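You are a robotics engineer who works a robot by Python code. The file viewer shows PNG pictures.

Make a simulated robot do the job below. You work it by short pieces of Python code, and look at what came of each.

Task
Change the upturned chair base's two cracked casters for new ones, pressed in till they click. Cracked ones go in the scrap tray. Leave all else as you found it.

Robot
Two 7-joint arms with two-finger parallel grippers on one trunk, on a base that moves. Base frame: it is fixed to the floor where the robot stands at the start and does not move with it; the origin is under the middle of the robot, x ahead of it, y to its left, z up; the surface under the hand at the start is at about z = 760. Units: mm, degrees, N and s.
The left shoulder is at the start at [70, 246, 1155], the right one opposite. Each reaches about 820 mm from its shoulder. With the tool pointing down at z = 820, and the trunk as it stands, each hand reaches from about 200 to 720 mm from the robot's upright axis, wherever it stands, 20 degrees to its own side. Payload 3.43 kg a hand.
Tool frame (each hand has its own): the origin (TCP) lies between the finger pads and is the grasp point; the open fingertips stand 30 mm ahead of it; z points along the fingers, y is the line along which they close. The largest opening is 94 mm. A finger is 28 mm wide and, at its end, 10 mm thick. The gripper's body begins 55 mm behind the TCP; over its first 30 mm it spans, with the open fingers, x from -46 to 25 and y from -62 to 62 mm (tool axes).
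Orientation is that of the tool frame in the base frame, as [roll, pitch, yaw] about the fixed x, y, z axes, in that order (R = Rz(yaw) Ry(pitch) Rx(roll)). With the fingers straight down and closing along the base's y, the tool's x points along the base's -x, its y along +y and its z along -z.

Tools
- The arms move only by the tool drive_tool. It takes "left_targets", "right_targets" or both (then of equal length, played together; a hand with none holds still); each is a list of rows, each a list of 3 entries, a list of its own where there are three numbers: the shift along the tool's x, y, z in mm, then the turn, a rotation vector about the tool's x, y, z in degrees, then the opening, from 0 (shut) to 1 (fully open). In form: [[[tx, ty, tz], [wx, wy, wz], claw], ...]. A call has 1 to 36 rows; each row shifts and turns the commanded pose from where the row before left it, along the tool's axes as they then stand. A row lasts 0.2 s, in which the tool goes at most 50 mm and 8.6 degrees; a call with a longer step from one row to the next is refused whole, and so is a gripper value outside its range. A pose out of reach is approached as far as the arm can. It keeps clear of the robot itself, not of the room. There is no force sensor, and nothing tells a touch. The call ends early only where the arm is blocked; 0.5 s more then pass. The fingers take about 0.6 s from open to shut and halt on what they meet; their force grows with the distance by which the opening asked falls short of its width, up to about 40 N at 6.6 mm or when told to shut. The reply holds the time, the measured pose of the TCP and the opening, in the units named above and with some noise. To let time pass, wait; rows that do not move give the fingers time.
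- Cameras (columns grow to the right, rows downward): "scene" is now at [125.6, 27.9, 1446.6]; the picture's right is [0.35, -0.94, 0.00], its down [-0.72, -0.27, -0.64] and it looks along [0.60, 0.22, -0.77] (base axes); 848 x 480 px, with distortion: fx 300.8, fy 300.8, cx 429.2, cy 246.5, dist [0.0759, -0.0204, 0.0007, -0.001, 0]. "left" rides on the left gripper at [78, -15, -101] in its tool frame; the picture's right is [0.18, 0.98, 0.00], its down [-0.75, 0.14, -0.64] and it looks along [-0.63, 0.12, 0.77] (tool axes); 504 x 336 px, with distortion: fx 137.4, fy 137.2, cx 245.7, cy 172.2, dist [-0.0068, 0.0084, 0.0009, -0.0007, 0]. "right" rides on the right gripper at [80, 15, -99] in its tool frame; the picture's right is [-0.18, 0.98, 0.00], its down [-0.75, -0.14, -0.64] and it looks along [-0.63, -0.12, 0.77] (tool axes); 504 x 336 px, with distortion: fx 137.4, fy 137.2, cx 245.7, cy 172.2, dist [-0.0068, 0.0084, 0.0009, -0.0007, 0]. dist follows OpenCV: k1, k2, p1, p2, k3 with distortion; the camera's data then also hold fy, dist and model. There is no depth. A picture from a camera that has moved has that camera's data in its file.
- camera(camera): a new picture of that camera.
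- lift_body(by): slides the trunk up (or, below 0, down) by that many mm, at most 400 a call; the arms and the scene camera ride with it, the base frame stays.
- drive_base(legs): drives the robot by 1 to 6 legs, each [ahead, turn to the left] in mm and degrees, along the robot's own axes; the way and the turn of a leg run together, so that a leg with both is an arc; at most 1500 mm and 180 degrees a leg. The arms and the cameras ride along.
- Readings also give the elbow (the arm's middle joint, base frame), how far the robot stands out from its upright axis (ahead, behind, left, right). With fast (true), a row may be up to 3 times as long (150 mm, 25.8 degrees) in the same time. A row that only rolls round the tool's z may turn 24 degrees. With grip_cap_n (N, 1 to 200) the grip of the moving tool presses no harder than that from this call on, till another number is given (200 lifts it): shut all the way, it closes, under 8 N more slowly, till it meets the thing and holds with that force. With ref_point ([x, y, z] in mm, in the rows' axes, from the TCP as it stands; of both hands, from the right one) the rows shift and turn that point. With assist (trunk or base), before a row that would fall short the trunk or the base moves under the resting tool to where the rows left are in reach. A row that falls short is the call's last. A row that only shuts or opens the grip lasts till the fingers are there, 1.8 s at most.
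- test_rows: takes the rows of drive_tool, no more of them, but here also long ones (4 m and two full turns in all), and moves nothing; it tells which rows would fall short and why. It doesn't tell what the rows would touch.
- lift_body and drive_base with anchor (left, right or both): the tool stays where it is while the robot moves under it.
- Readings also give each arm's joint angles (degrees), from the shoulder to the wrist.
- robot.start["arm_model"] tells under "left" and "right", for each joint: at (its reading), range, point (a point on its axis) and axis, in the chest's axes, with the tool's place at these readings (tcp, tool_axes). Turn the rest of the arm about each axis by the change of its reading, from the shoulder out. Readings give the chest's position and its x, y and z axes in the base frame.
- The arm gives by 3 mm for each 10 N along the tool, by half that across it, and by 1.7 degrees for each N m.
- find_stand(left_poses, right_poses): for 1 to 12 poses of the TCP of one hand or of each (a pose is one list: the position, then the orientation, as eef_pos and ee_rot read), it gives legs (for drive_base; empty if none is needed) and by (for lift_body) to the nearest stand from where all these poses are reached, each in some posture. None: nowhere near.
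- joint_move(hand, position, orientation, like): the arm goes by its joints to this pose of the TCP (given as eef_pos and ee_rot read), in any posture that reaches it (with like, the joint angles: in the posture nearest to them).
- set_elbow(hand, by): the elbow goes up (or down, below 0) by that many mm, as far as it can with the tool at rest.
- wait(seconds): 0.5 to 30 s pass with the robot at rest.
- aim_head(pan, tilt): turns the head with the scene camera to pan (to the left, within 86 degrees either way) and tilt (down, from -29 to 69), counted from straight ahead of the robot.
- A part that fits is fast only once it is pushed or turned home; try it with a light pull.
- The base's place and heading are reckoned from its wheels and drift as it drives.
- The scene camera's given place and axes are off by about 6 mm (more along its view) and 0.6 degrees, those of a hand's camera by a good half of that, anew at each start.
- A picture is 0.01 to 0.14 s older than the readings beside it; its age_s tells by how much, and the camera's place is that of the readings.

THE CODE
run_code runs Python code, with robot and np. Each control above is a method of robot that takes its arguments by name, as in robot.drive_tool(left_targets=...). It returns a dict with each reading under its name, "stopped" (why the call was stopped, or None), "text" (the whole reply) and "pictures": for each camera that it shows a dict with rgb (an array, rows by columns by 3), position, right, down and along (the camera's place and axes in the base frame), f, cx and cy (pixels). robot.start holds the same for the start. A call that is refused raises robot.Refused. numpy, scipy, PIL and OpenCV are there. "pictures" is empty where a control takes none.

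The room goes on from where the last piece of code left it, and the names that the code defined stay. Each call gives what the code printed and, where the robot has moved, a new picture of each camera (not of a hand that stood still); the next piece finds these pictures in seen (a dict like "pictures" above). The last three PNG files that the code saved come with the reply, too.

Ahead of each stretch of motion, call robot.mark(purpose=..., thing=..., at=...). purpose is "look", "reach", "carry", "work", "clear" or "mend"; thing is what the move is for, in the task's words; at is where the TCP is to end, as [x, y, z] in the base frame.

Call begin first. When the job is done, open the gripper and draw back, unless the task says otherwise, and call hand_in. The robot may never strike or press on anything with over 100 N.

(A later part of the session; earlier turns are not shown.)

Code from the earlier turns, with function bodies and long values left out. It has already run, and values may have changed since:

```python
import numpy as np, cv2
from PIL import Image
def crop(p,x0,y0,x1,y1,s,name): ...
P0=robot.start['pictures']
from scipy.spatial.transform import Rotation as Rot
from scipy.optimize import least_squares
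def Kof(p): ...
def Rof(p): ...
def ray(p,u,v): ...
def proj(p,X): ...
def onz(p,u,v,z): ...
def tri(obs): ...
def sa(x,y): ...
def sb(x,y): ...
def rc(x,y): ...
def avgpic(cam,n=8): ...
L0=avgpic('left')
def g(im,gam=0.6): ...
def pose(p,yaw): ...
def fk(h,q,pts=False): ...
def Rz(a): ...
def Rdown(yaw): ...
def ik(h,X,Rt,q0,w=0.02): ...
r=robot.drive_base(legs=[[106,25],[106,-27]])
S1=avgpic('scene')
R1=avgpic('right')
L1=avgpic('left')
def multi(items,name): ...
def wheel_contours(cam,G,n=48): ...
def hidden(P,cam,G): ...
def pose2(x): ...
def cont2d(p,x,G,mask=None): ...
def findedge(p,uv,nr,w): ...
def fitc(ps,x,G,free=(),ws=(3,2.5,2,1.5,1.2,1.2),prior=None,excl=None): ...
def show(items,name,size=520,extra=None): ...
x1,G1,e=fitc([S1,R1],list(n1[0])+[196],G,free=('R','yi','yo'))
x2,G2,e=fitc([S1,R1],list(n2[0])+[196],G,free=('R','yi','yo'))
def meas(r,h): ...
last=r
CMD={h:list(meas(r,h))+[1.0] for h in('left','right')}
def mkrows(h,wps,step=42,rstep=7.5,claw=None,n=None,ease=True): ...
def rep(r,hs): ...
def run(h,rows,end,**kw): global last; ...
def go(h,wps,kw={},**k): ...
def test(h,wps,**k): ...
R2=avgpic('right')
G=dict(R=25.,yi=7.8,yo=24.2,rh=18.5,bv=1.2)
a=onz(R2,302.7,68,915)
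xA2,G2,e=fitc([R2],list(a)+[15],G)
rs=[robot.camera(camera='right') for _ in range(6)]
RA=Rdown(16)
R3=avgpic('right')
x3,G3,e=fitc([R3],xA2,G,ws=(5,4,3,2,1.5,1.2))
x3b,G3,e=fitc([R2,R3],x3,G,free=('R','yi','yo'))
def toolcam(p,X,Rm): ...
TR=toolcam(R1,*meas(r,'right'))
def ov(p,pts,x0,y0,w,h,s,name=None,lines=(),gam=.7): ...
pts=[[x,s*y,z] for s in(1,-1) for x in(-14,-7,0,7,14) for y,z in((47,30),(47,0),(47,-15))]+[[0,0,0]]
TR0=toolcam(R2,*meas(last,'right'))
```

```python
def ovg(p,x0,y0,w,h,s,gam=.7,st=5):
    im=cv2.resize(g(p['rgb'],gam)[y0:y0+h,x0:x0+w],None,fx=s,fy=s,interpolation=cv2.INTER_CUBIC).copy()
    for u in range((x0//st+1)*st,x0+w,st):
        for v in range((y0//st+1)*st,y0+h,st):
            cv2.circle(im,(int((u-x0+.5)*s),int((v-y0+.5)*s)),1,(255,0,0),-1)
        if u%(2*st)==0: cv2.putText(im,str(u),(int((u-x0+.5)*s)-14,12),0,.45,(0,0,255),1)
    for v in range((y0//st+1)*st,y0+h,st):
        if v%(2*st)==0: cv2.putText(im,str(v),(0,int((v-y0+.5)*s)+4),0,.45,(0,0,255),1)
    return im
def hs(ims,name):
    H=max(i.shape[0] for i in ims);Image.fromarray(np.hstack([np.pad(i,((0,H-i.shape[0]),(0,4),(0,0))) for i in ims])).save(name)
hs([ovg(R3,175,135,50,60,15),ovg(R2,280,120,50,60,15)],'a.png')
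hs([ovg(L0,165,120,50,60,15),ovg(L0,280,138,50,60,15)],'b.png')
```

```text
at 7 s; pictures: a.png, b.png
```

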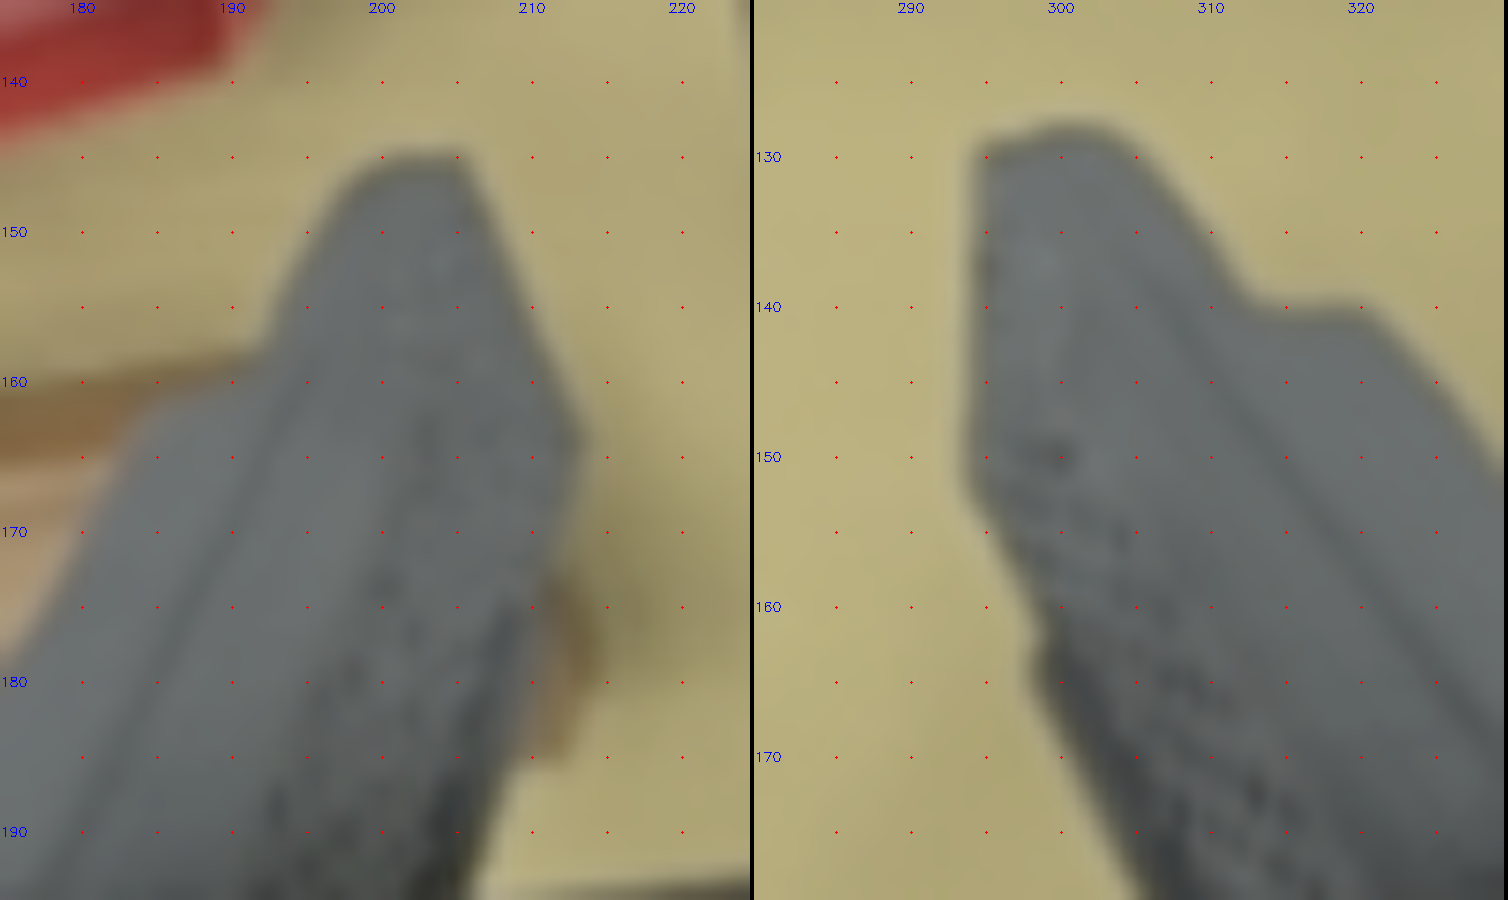

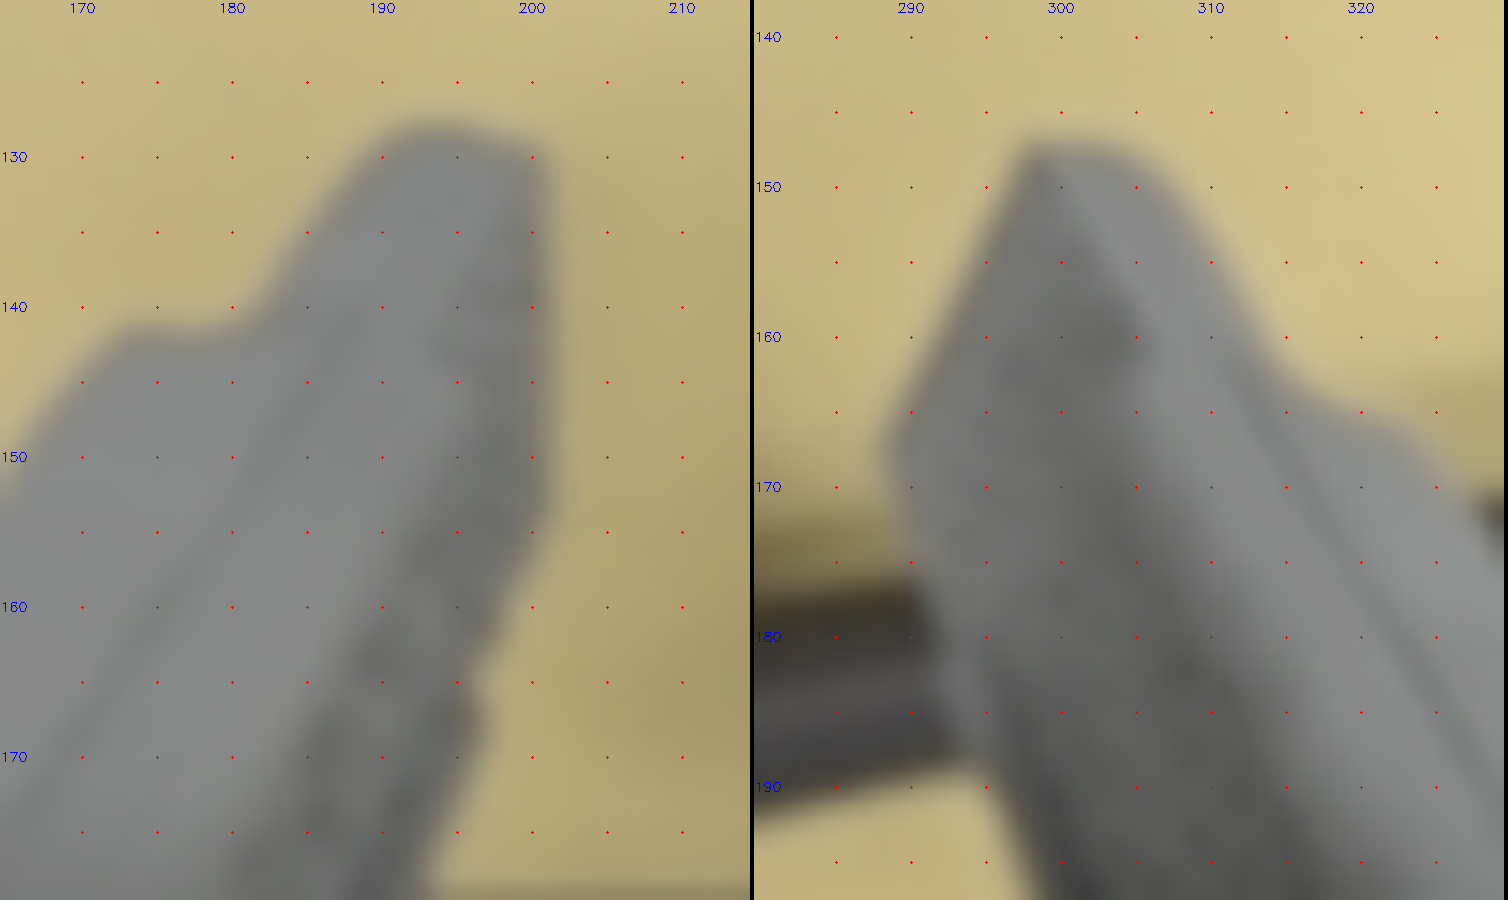

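```python
def orth(M):
    u,s,vt=np.linalg.svd(M);return u@vt
NOM={'right':(np.array([79.3,15,-100.]),orth(np.array([[-.1845,.9828,0],[-.7535,-.1415,-.642],[-.631,-.1185,.7667]]).T)),
     'left':(np.array([79.3,-15,-100.]),orth(np.array([[.1845,.9828,0],[-.7535,.1415,-.642],[-.631,.1185,.7667]]).T))}
def mkcam(p,pos,Rm):
    q=dict(p);q['position']=np.array(pos);q['right'],q['down'],q['along']=Rm.T;return q
def scr(p,c):
    im=p['f32'].mean(2);u,v=c
    for _ in range(5):
        yy,xx=np.mgrid[int(v)-7:int(v)+9,int(u)-8:int(u)+10];w=im[yy,xx];m=((xx-u)/6.5)**2+((yy-v)/5.5)**2<1
        d=np.maximum(np.percentile(w[m],80)-w-3,0)*m;u,v=(d*xx).sum()/d.sum(),(d*yy).sum()/d.sum()
    return u,v
OB={'right':[(205.7,144.6),(213.6,164.3),(294.1,128.9),(293.6,151.8)]+[scr(R3,c) for c in[(173,211),(205,207.5),(292.5,197),(332.5,192.5)]],
    'left':[(201.3,129.2),(201.3,153.5),(297.3,146.6),(288.1,167.0)]+[scr(L0,c) for c in[(160,211),(210,216),(316,228),(354,231)]]}
print(OB)
def f(z):
    o=[];w,xs,zs,y1,y2=z[12:]
    for k,(h,op) in enumerate((('right',47.05),('left',46.9))):
        c=mkcam(R3,NOM[h][0]+z[6*k:6*k+3],Rot.from_rotvec(np.radians(z[6*k+3:6*k+6])).as_matrix()@NOM[h][1])
        pts=[[w,-op,30],[-w,-op,30],[w,op,30],[-w,op,30],[xs,-y1,zs],[xs,-y2,zs],[xs,y2,zs],[xs,y1,zs]]
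        o.append(((proj(c,pts)-OB[h])/.35).ravel());o.append(z[6*k:6*k+3]/6);o.append(z[6*k+3:6*k+6]/.4)
    return np.concatenate(o)
s=least_squares(f,np.r_[np.zeros(12),14,25,-60,40,20]);print(s.x,'\n',s.fun)
print(np.sqrt(np.diag(np.linalg.inv(s.jac.T@s.jac))))
```

```text
{'right': [(205.7, 144.6), (213.6, 164.3), (294.1, 128.9), (293.6, 151.8), (np.float64(174.47635734606752), np.float64(209.20224597024128)), (np.float64(206.50213782634046), np.float64(206.16012592214713)), (np.float64(291.80840685105034), np.float64(197.0698983613588)), (np.float64(330.7328848652376), np.float64(192.14959830119594))], 'left': [(201.3, 129.2), (201.3, 153.5), (297.3, 146.6), (288.1, 167.0), (np.float64(160.59088166900327), np.float64(210.01089835341776)), (np.float64(210.168256020698), np.float64(215.53267342749652)), (np.float64(315.13956716586824), np.float64(226.3688340958945)), (np.float64(352.8362630697718), np.float64(229.8204136224342))]}
[ -2.74  -6.03  -4.06   0.1    0.15  -0.24  -9.27  -1.73   9.49  -0.09  -0.04  -0.2   13.26  23.33 -61.72  38.56  21.15] 
 [ 0.32 -0.57  0.47 -1.62  0.87  1.62 -0.5  -0.14  0.24  1.92 -0.55  0.26 -0.19 -1.59 -0.07 -0.18 -0.46 -1.   -0.68  0.25  0.38 -0.6  -0.68  0.07
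  0.53  0.49  1.49 -0.57 -1.25  0.36 -0.03  0.55  0.17 -0.67 -0.27 -0.78  0.03  0.79 -1.55 -0.29  1.58 -0.21 -0.1  -0.5 ]
[0.71 0.38 0.54 0.13 0.29 0.17 0.65 0.55 0.52 0.15 0.29 0.19 0.15 1.05 0.75 0.73 0.42]
at 7 s; pictures: none, as the robot has not moved
```

```python
CAL={'right':(s.x[0:3].copy(),s.x[3:6].copy()),'left':(s.x[6:9].copy(),s.x[9:12].copy())}
def tool_from_cam(h,p):
    Rt=orth(Rof(p))@NOM[h][1].T;return p['position']-Rt@NOM[h][0],Rt
for i in range(5):
    w=robot.wait(seconds=.5);p=robot.camera(camera='right')['pictures']['right'];X,Rt=tool_from_cam('right',p)
    print(w['right_eef_pos'],w['right_ee_rot'],'|',X,Rot.from_matrix(Rt).as_euler('xyz',degrees=True),w['chest position'],w['right_joint angles'],w['robot x, y, heading'])
```

```text
[585.6, 167.0, 985.3] [179.9, 0.1, -164.0] | [586.37 165.78 984.68] [ 179.81    0.24 -164.06] [204.2, 44.6, 1155.3] [125.3, -10.1, 63.7, 89.0, -29.1, -74.9, 84.5] [208.9, 45.2, -1.7]
[585.7, 166.9, 985.4] [179.9, 0.1, -164.0] | [586.58 165.67 984.78] [ 179.81    0.24 -164.07] [204.2, 44.5, 1155.3] [125.3, -10.1, 63.7, 89.0, -29.1, -75.0, 84.5] [208.9, 45.2, -1.7]
[585.8, 166.9, 985.4] [179.9, 0.1, -164.0] | [586.58 165.67 984.78] [ 179.81    0.24 -164.07] [204.3, 44.5, 1155.3] [125.3, -10.1, 63.7, 89.0, -29.1, -75.0, 84.5] [208.9, 45.2, -1.7]
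[585.8, 166.9, 985.4] [179.9, 0.1, -164.0] | [586.58 165.67 984.78] [ 179.81    0.24 -164.07] [204.3, 44.5, 1155.3] [125.3, -10.1, 63.7, 89.0, -29.1, -75.0, 84.5] [208.9, 45.2, -1.7]
[585.8, 166.9, 985.4] [179.9, 0.1, -164.0] | [586.58 165.67 984.78] [ 179.81    0.24 -164.07] [204.3, 44.5, 1155.3] [125.3, -10.1, 63.7, 89.0, -29.1, -75.0, 84.5] [208.9, 45.2, -1.7]
at 10 s; pictures: scene
```

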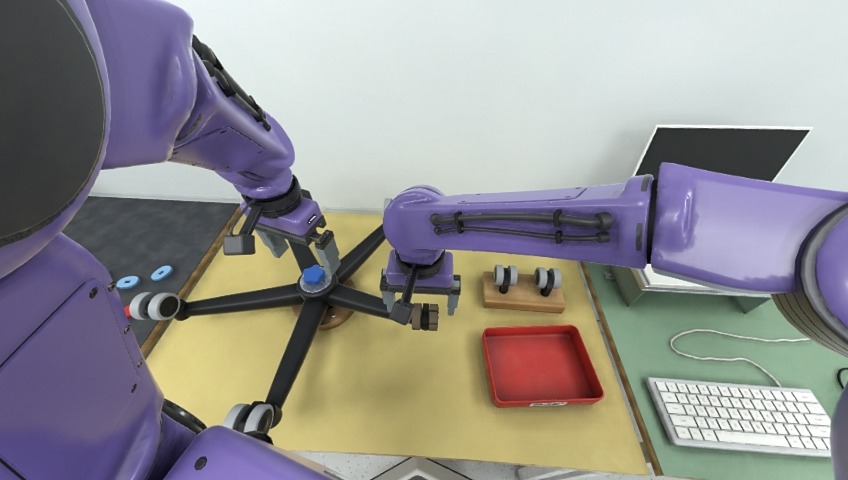

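```python
def fix(h,p):
    if 'Xt' in p: return p
    X,Rt=tool_from_cam(h,p);q=mkcam(p,X+Rt@(NOM[h][0]+CAL[h][0]),Rt@Rot.from_rotvec(np.radians(CAL[h][1])).as_matrix()@NOM[h][1]);q['Xt']=X;q['Rt']=Rt;q['h']=h;return q
def intool(p): return toolcam(p,p['Xt'],p['Rt'])
def hp(h,n=8): return fix(h,avgpic(h,n))
R1,R2,R3=[fix('right',p) for p in(R1,R2,R3)];L1=fix('left',L1)
xA,GA,e=fitc([R2,R3],x3b+[4.3,-5,4.1,0],G3,free=('R','yi','yo'));print(xA,GA,e)
xl,Gl,e=fitc([L1],xA,GA,ws=(5,4,3,2,1.5,1.2));print(xl,e)
off=CMD['right'][0]-R3['Xt'];print(off)
RA=Rdown(16.3)
tg=xA[:3]+[-.5,0,2]+off
go('right',[(tg+[0,0,35],RA),(tg,RA)],step=30)
R4=hp('right');print(R4['Xt'])
x4,G4,e=fitc([R4],xA,GA,ws=(4,3,2,1.5,1.2));print(x4,e,'in tool',R4['Rt'].T@(x4[:3]-R4['Xt']))
x4b,G4,e=fitc([R2,R3,R4],x4,GA,free=('R','yi','yo'));print(x4b,G4,e,'in tool',R4['Rt'].T@(x4b[:3]-R4['Xt']))
show([(R2,x4b,G4),(R3,x4b,G4),(R4,x4b,G4)],'a.png')
```

```text
[593.78 160.21 907.73  16.52] {'R': np.float64(24.414735871766517), 'yi': np.float64(7.590709188272525), 'yo': np.float64(23.685891677608815), 'rh': 18.5, 'bv': 1.2} 0.36584716713612775
[595.37 162.13 907.03  16.47] 0.30813625628895464
[ 1.77 -0.88  0.49]
right pos [594.7 158.9 910.2] rot [179.9, 0.0, -163.6] open 94.1 meas-cmd [-0.35 -0.42 -0.03] drot [0.1, 0.03, 0.1] q [117.9, -13.0, 57.1, 88.0, -37.2, -66.1, 81.9] elbow [523.3, -121.4, 1268.0]
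stopped None t 11.1 chest [205.4, 43.9, 1156.0]
[594.44 158.83 909.31]
[592.7  160.66 906.12  16.44] 0.3889799927882983 in tool [1.16 2.24 3.2 ]
[593.96 160.68 906.74  16.08] {'R': np.float64(24.940613282583598), 'yi': np.float64(8.2338187438573), 'yo': np.float64(23.640052376663593), 'rh': 18.5, 'bv': 1.2} 0.4037445468496761 in tool [-0.05  1.91  2.58]
at 11 s; pictures: scene, right, a.png
```

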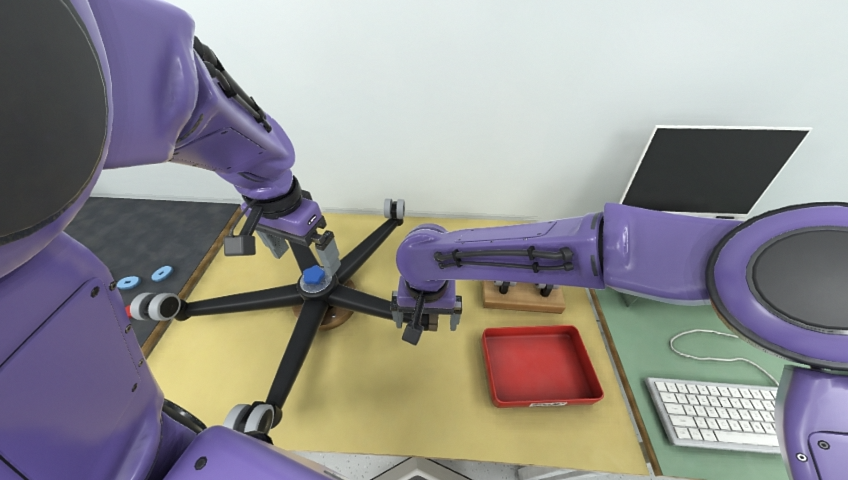

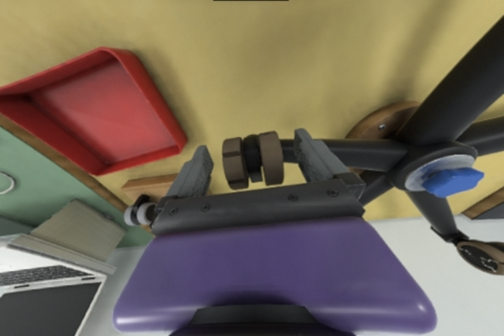

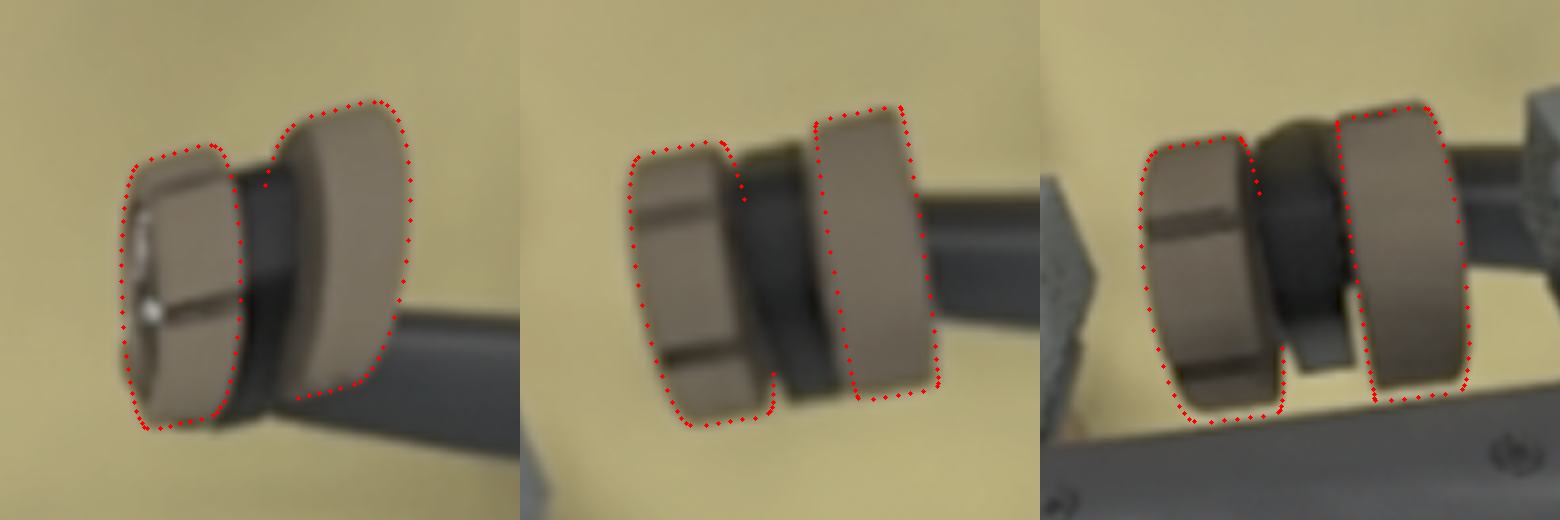

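```python
def rel(h,rows,**kw):
    X,Rm,c=CMD[h]
    for t,w,c in rows: X=X+Rm@np.array(t,float);Rm=Rm@Rot.from_rotvec(np.radians(w)).as_matrix()
    rows=[[list(map(float,t)),list(map(float,w)),float(c_)] for t,w,c_ in rows]
    return run(h,rows,[X,Rm,c],**kw)
Z=[0,0,0]
rel('right',[[[0,2,0],Z,.75],[Z,Z,0]])
R5=hp('right');print(R5['Xt'],Rot.from_matrix(R5['Rt']).as_euler('xyz',degrees=True))
x5,G5,e=fitc([R5],x4b,G4,ws=(2,1.5,1.2));print(x5,e,'in tool',R5['Rt'].T@(x5[:3]-R5['Xt']))
show([(R4,x4b,G4),(R5,x5,G4)],'a.png',750)
cmdA=[np.copy(c) for c in CMD['right']]
```

```text
right pos [595.1 161.2 911.3] rot [179.9, 0.0, -163.6] open 51.5 meas-cmd [ 0.61 -0.04  1.07] drot [0.1, 0.03, 0.1] q [117.8, -13.6, 57.2, 87.4, -36.8, -66.4, 81.9] elbow [520.4, -119.0, 1271.0]
stopped None t 12.3 chest [205.0, 43.5, 1155.2]
[594.25 161.18 911.05] [ 179.97    0.04 -163.53]
[594.27 160.65 905.83  16.45] 0.2555754356783479 in tool [ 0.14 -0.51  5.22]
at 12 s; pictures: scene, right, a.png
```

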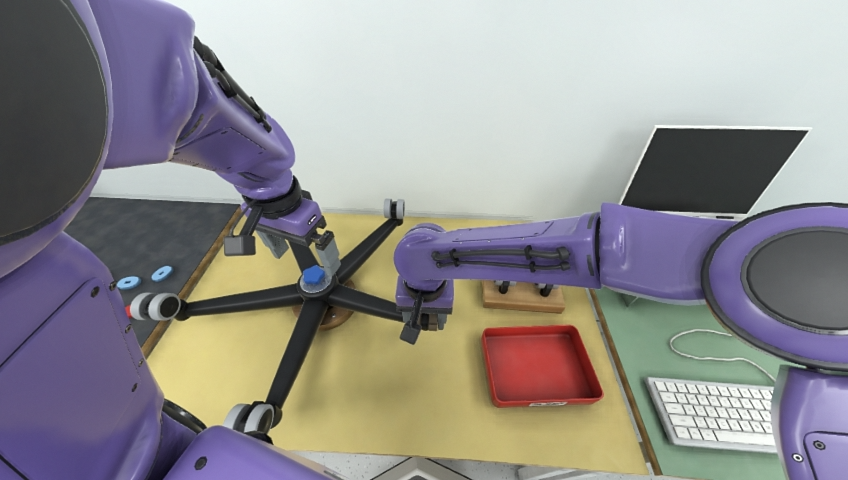

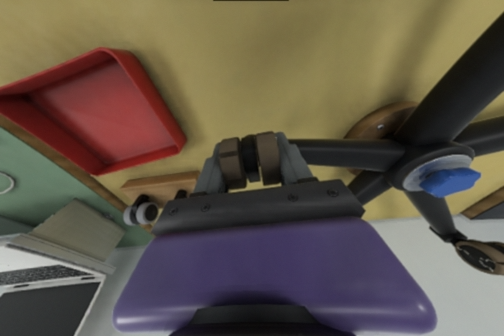

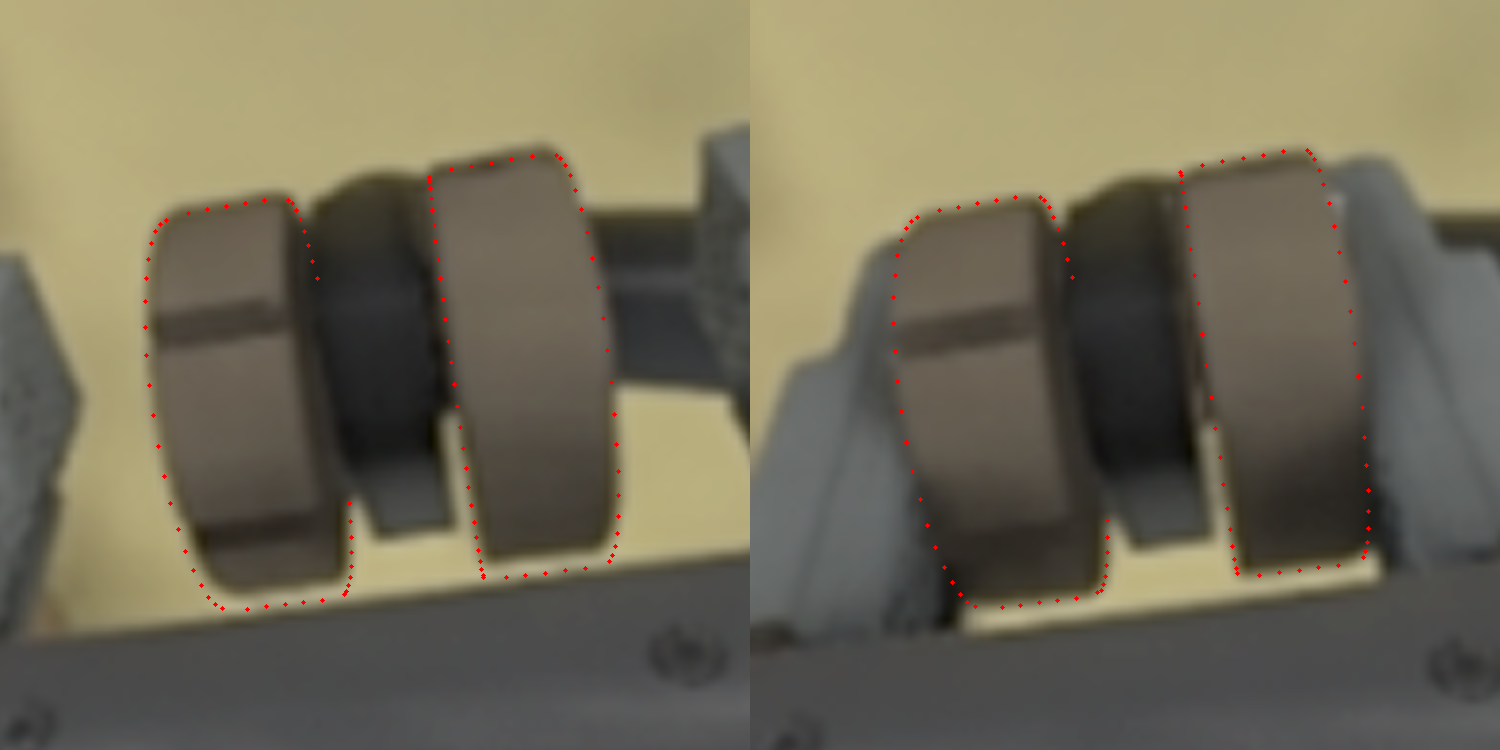

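```python
robot.mark(purpose="work",thing="near cracked caster: pull it out of its socket",at=[595,161,961])
rel('right',[[[0,0,-d],Z,0] for d in (3,4,4,4,5,8,11,11)])
R6=hp('right');print(R6['Xt'],Rot.from_matrix(R6['Rt']).as_euler('xyz',degrees=True))
x6,_,e=fitc([R6],np.r_[x5[:3]+R6['Xt']-R5['Xt'],x5[3]],G4,ws=(3,2,1.5,1.2));print(x6,e,'in tool',R6['Rt'].T@(x6[:3]-R6['Xt']))
S6=avgpic('scene')
hs([ovg(R6,205,95,100,100,8),ovg(S6,385,275,75,75,10)],'a.png')
```

```text
right pos [594.5 160.7 960.4] rot [179.9, 0.0, -163.4] open 51.5 meas-cmd [ 0.01 -0.54  0.17] drot [0.1, 0.03, 0.3] q [123.0, -10.8, 61.2, 88.5, -31.3, -72.1, 82.4] elbow [509.7, -129.4, 1293.9]
stopped None t 14.4 chest [205.1, 45.4, 1154.0]
[592.96 160.59 960.18] [ 179.91    0.   -163.49]
[592.64 159.99 955.28  16.71] 0.2701278505631955 in tool [ 0.48 -0.5   4.9 ]
at 14 s; pictures: scene, right, a.png
```

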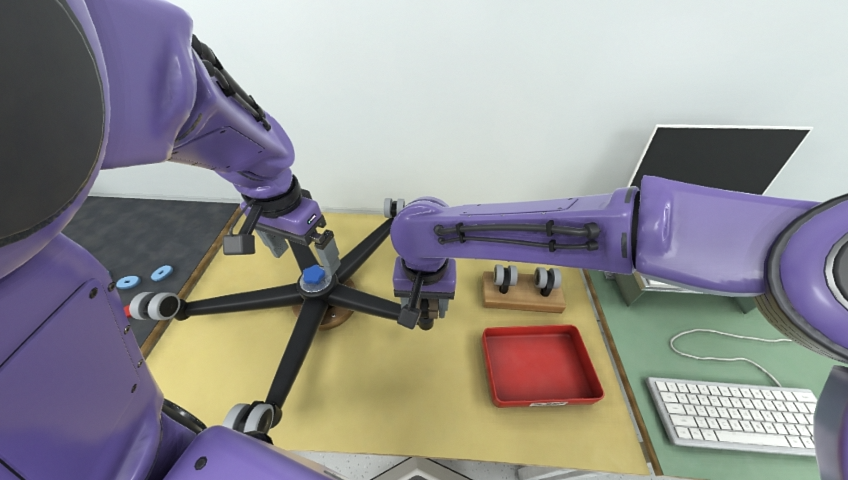

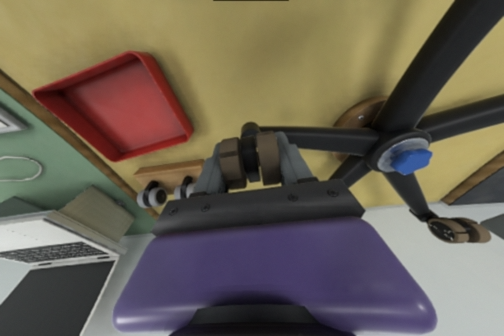

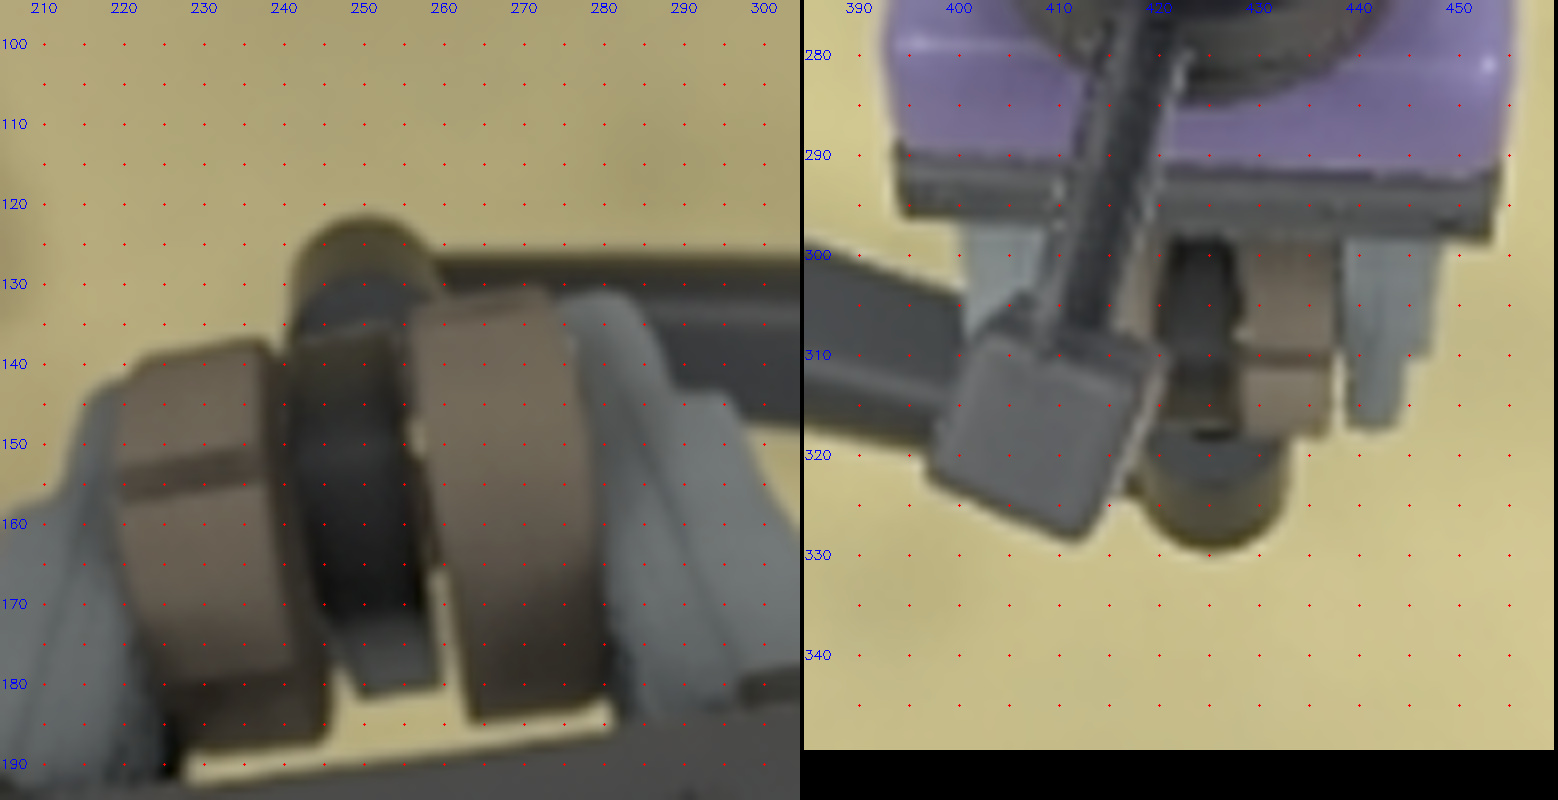

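```python
L6=hp('left')
print(proj(L6,[x6[:3],[611,165,863]]))
hs([ovg(L6,20,45,150,100,10,gam=.55,st=10)],'a.png')
```

```text
[[ 75.37 110.39]
 [133.34 106.82]]
at 14 s; pictures: a.png
```

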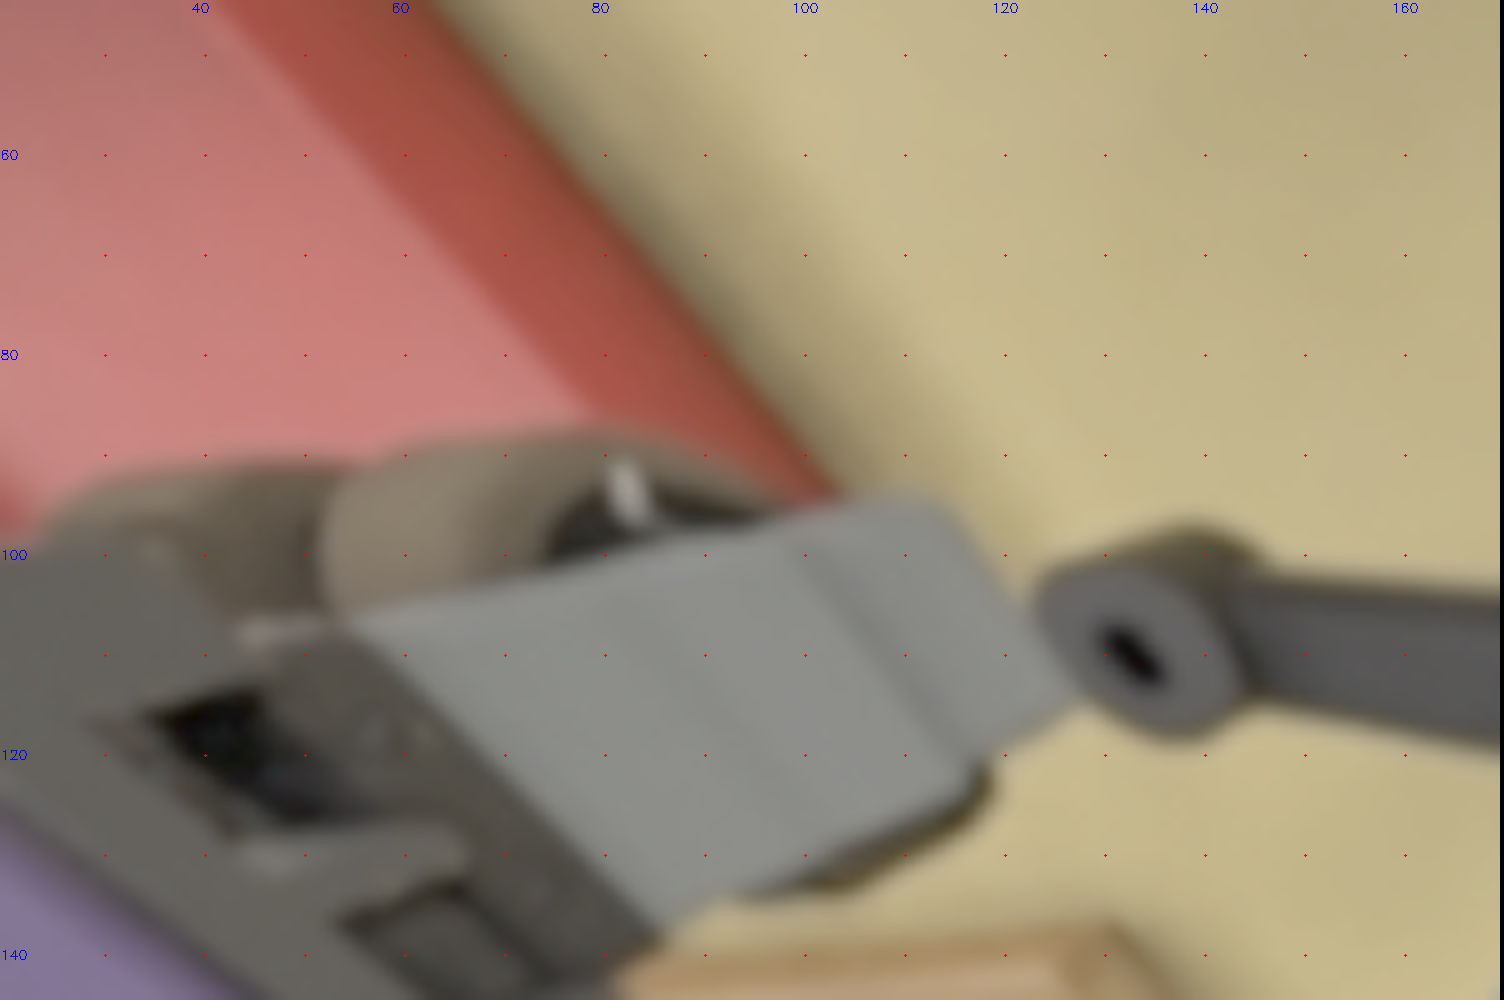

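```python
hs([ovg(R2,90,0,150,175,5,st=10),ovg(R3,45,50,160,160,5,st=10)],'a.png')
for nm,x in(('n1',x1),('n2',x2)):
    xx,_,e=fitc([R1],[x[0]+12,x[1]-2,832,196],G4,ws=(4,3,2,1.5,1.2));print(nm,xx,e)
    if nm=='n1':xn1=xx
    else: xn2=xx
show([(R1,xn1,G4),(R1,xn2,G4),(R2,xn1,G4),(R2,xn2,G4),(R6,xn2,G4),(S1,xn2,G4)],'b.png',400)
```

```text
n1 [798.23  27.82 824.52 194.93] 0.2800918180522577
n2 [832.97 -75.5  788.47 193.28] 0.3499987286652943
at 14 s; pictures: a.png, b.png
```

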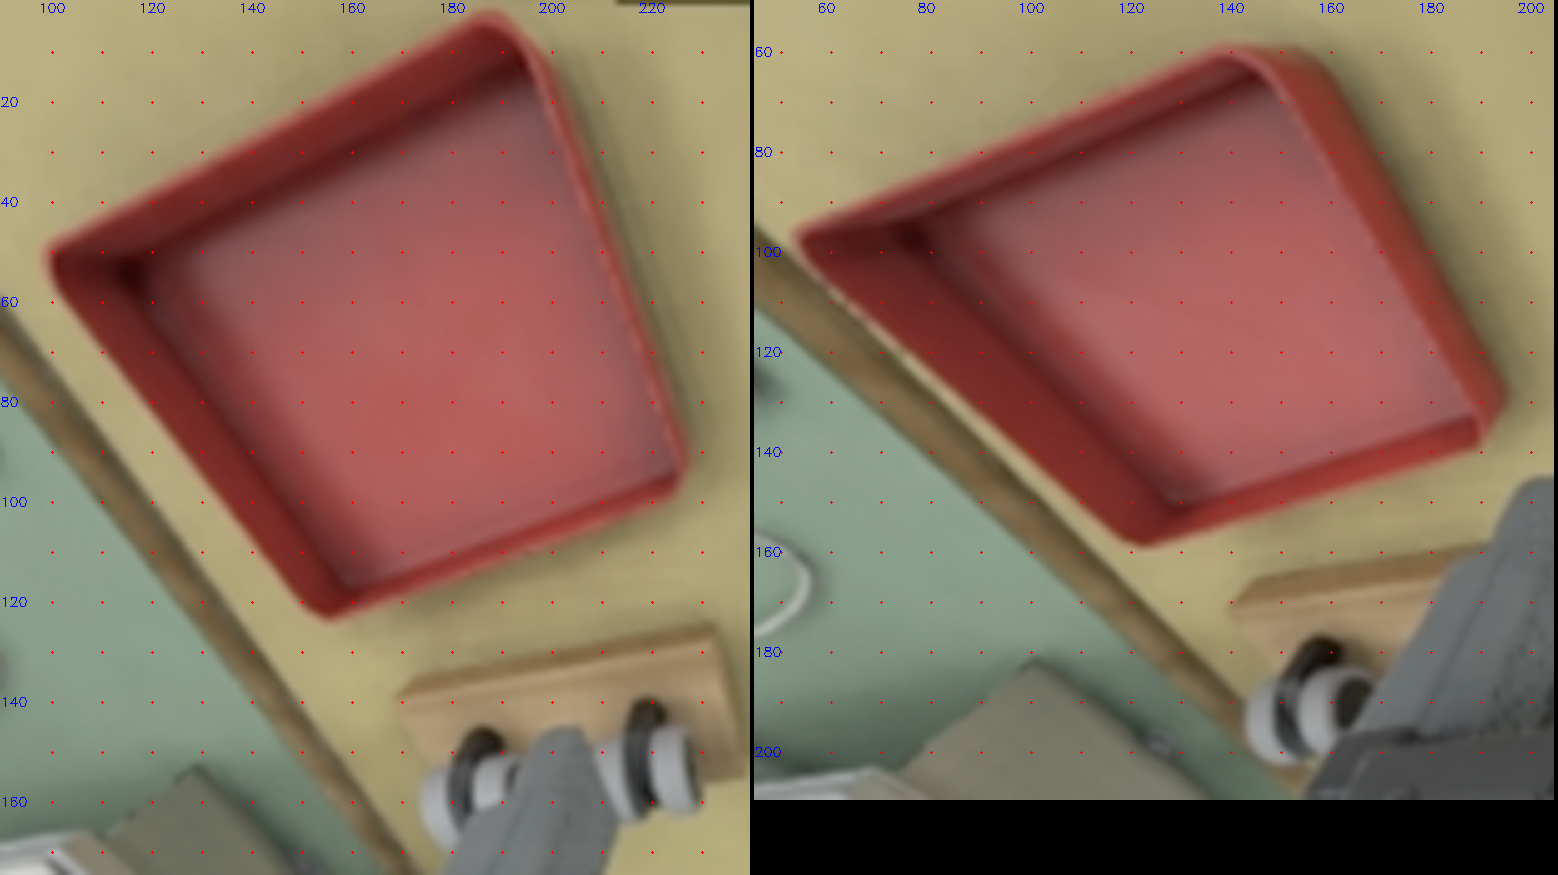

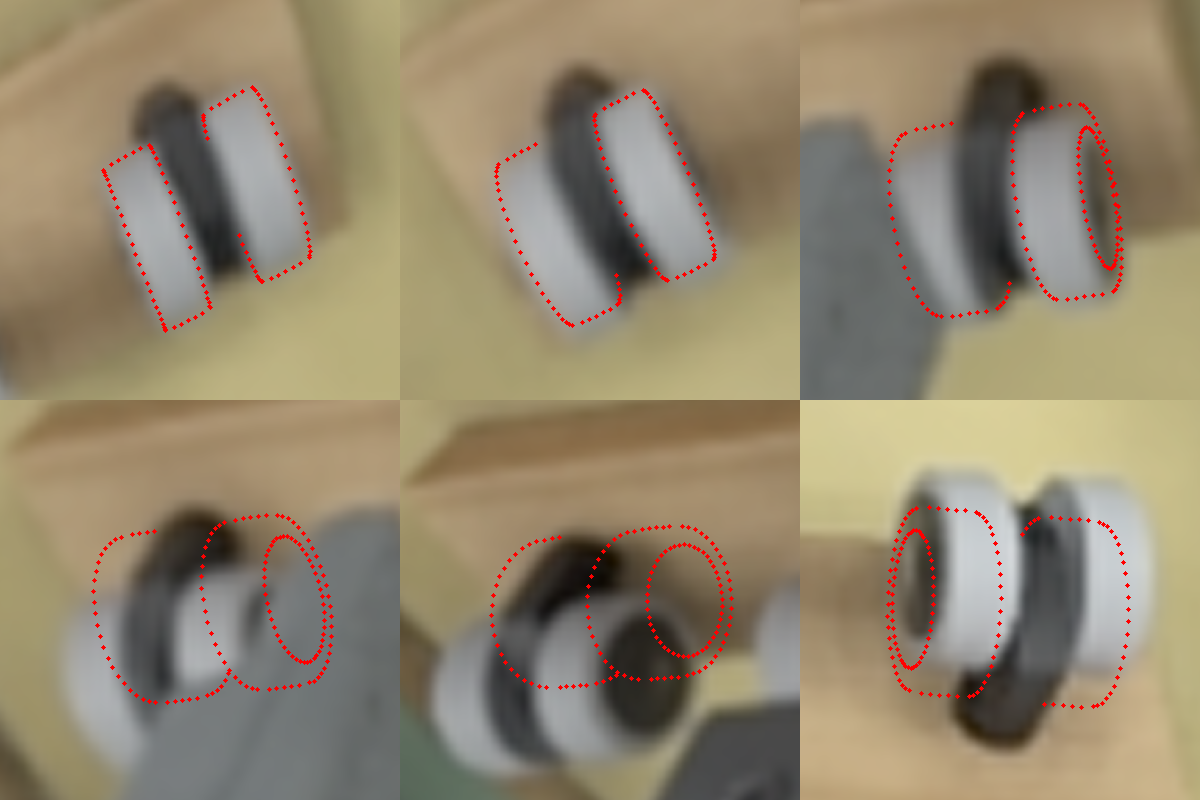

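```python
C=[tri([(R2,100,51),(R3,54,96.5)]),tri([(R2,154,123),(R3,121.5,158.3)]),tri([(R2,225,98.5),(R3,189,138.5)]),tri([(R2,188.5,2.5),(R3,141,59.5)])];print(C)
print('floor',tri([(R2,116,54),(R3,76,97.5)]))
TC=np.mean([c[0] for c in C],0);print(TC)
# mask of the open fingers / body in the right picture
def fmask(p,uv):
    poly=p.get('poly')
    if poly is None: return np.zeros(len(uv),bool)
    return np.array([any(cv2.pointPolygonTest(np.array(q,np.float32),(float(u),float(v)),True)>-1.5 for q in poly) for u,v in uv])
OPENR=[[(199,145),(206,144),(214,164),(206,196),(150,205),(184,162),(192,158)],[(294,128),(304,128),(322,139),(350,175),(306,182),(293,152)],[(160,199),(340,178),(400,260),(120,300)]]
for p in(R1,R2,R3,R4):p['poly']=OPENR
xn2,_,e=fitc([R1,R2,R3,R6],[822,-70,828,196],G4,ws=(3,3,2,1.5,1.2),excl=fmask);print(xn2,e)
xn1,_,e=fitc([R1,R2],[795,28,828,196],G4,ws=(3,3,2,1.5,1.2),excl=fmask);print(xn1,e)
show([(R1,xn1,G4),(R1,xn2,G4),(R2,xn1,G4),(R2,xn2,G4),(R6,xn2,G4),(S1,xn2,G4)],'b.png',400)
```

```text
[(array([ 603.39, -193.18,  798.25]), [0.3, 0.3]), (array([ 736.13, -141.16,  798.15]), [0.1, 0.1]), (array([661.39,  41.57, 805.09]), [1.1, 1.1]), (array([529.16, -13.69, 801.89]), [0.3, 0.3])]
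floor (array([ 606.62, -181.08,  775.87]), [0.8, 0.8])
[632.52 -76.61 800.85]
[827.81 -68.97 825.12 195.26] 0.2887499406655339
[799.07  27.86 828.04 194.2 ] 0.3180469937030043
at 14 s; pictures: b.png
```

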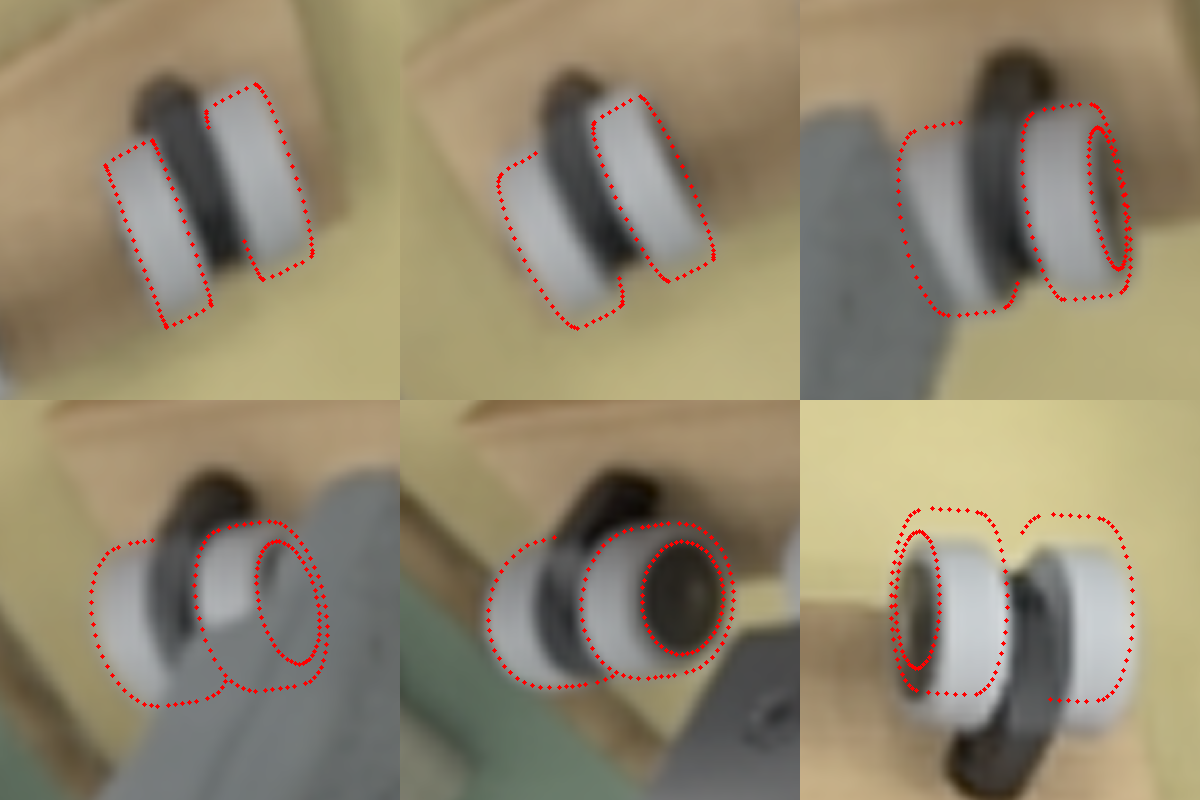

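```python
def Rt_(yaw,tilt): return Rdown(yaw)@Rot.from_euler('y',-tilt,degrees=True).as_matrix()
tn=np.array([np.cos(np.radians(22)),np.sin(np.radians(22)),0]);tt=np.array([-tn[1],tn[0],0])
pT=TC-45*tt+3*tn;pT[2]=824;print(pT)
W=[([612,50,948],Rt_(18,9)),([641,-95,885],Rt_(21,21)),(pT,Rt_(22,25))]
t=test('right',W)
if 'every row' in t['text']:
    robot.mark(purpose="carry",thing="near cracked caster to the scrap tray",at=list(map(float,pT)))
    go('right',W)
    R7=hp('right');S7=avgpic('scene');L7=hp('left')
    hs([ovg(R7,130,20,240,190,4,st=20),ovg(S7,470,310,150,120,5,st=20)],'a.png')
    hs([ovg(S7,400,290,50,50,15,gam=.5),ovg(L7,110,85,50,50,15,gam=.5)],'b.png')
```

```text
[ 652.16 -117.21  824.  ]
10 every row is in reach
right pos [ 652.5 -113.8  822.1] rot [179.9, 24.9, -157.9] open 51.5 meas-cmd [ 0.34  3.41 -1.9 ] drot [0.05, 0.13, 0.14] q [116.6, 33.0, 30.8, 122.8, -121.8, -38.6, 96.8] elbow [500.1, -354.1, 1243.2]
stopped None t 16.9 chest [205.1, 42.8, 1155.1]
at 17 s; pictures: scene, right, a.png, b.png
```

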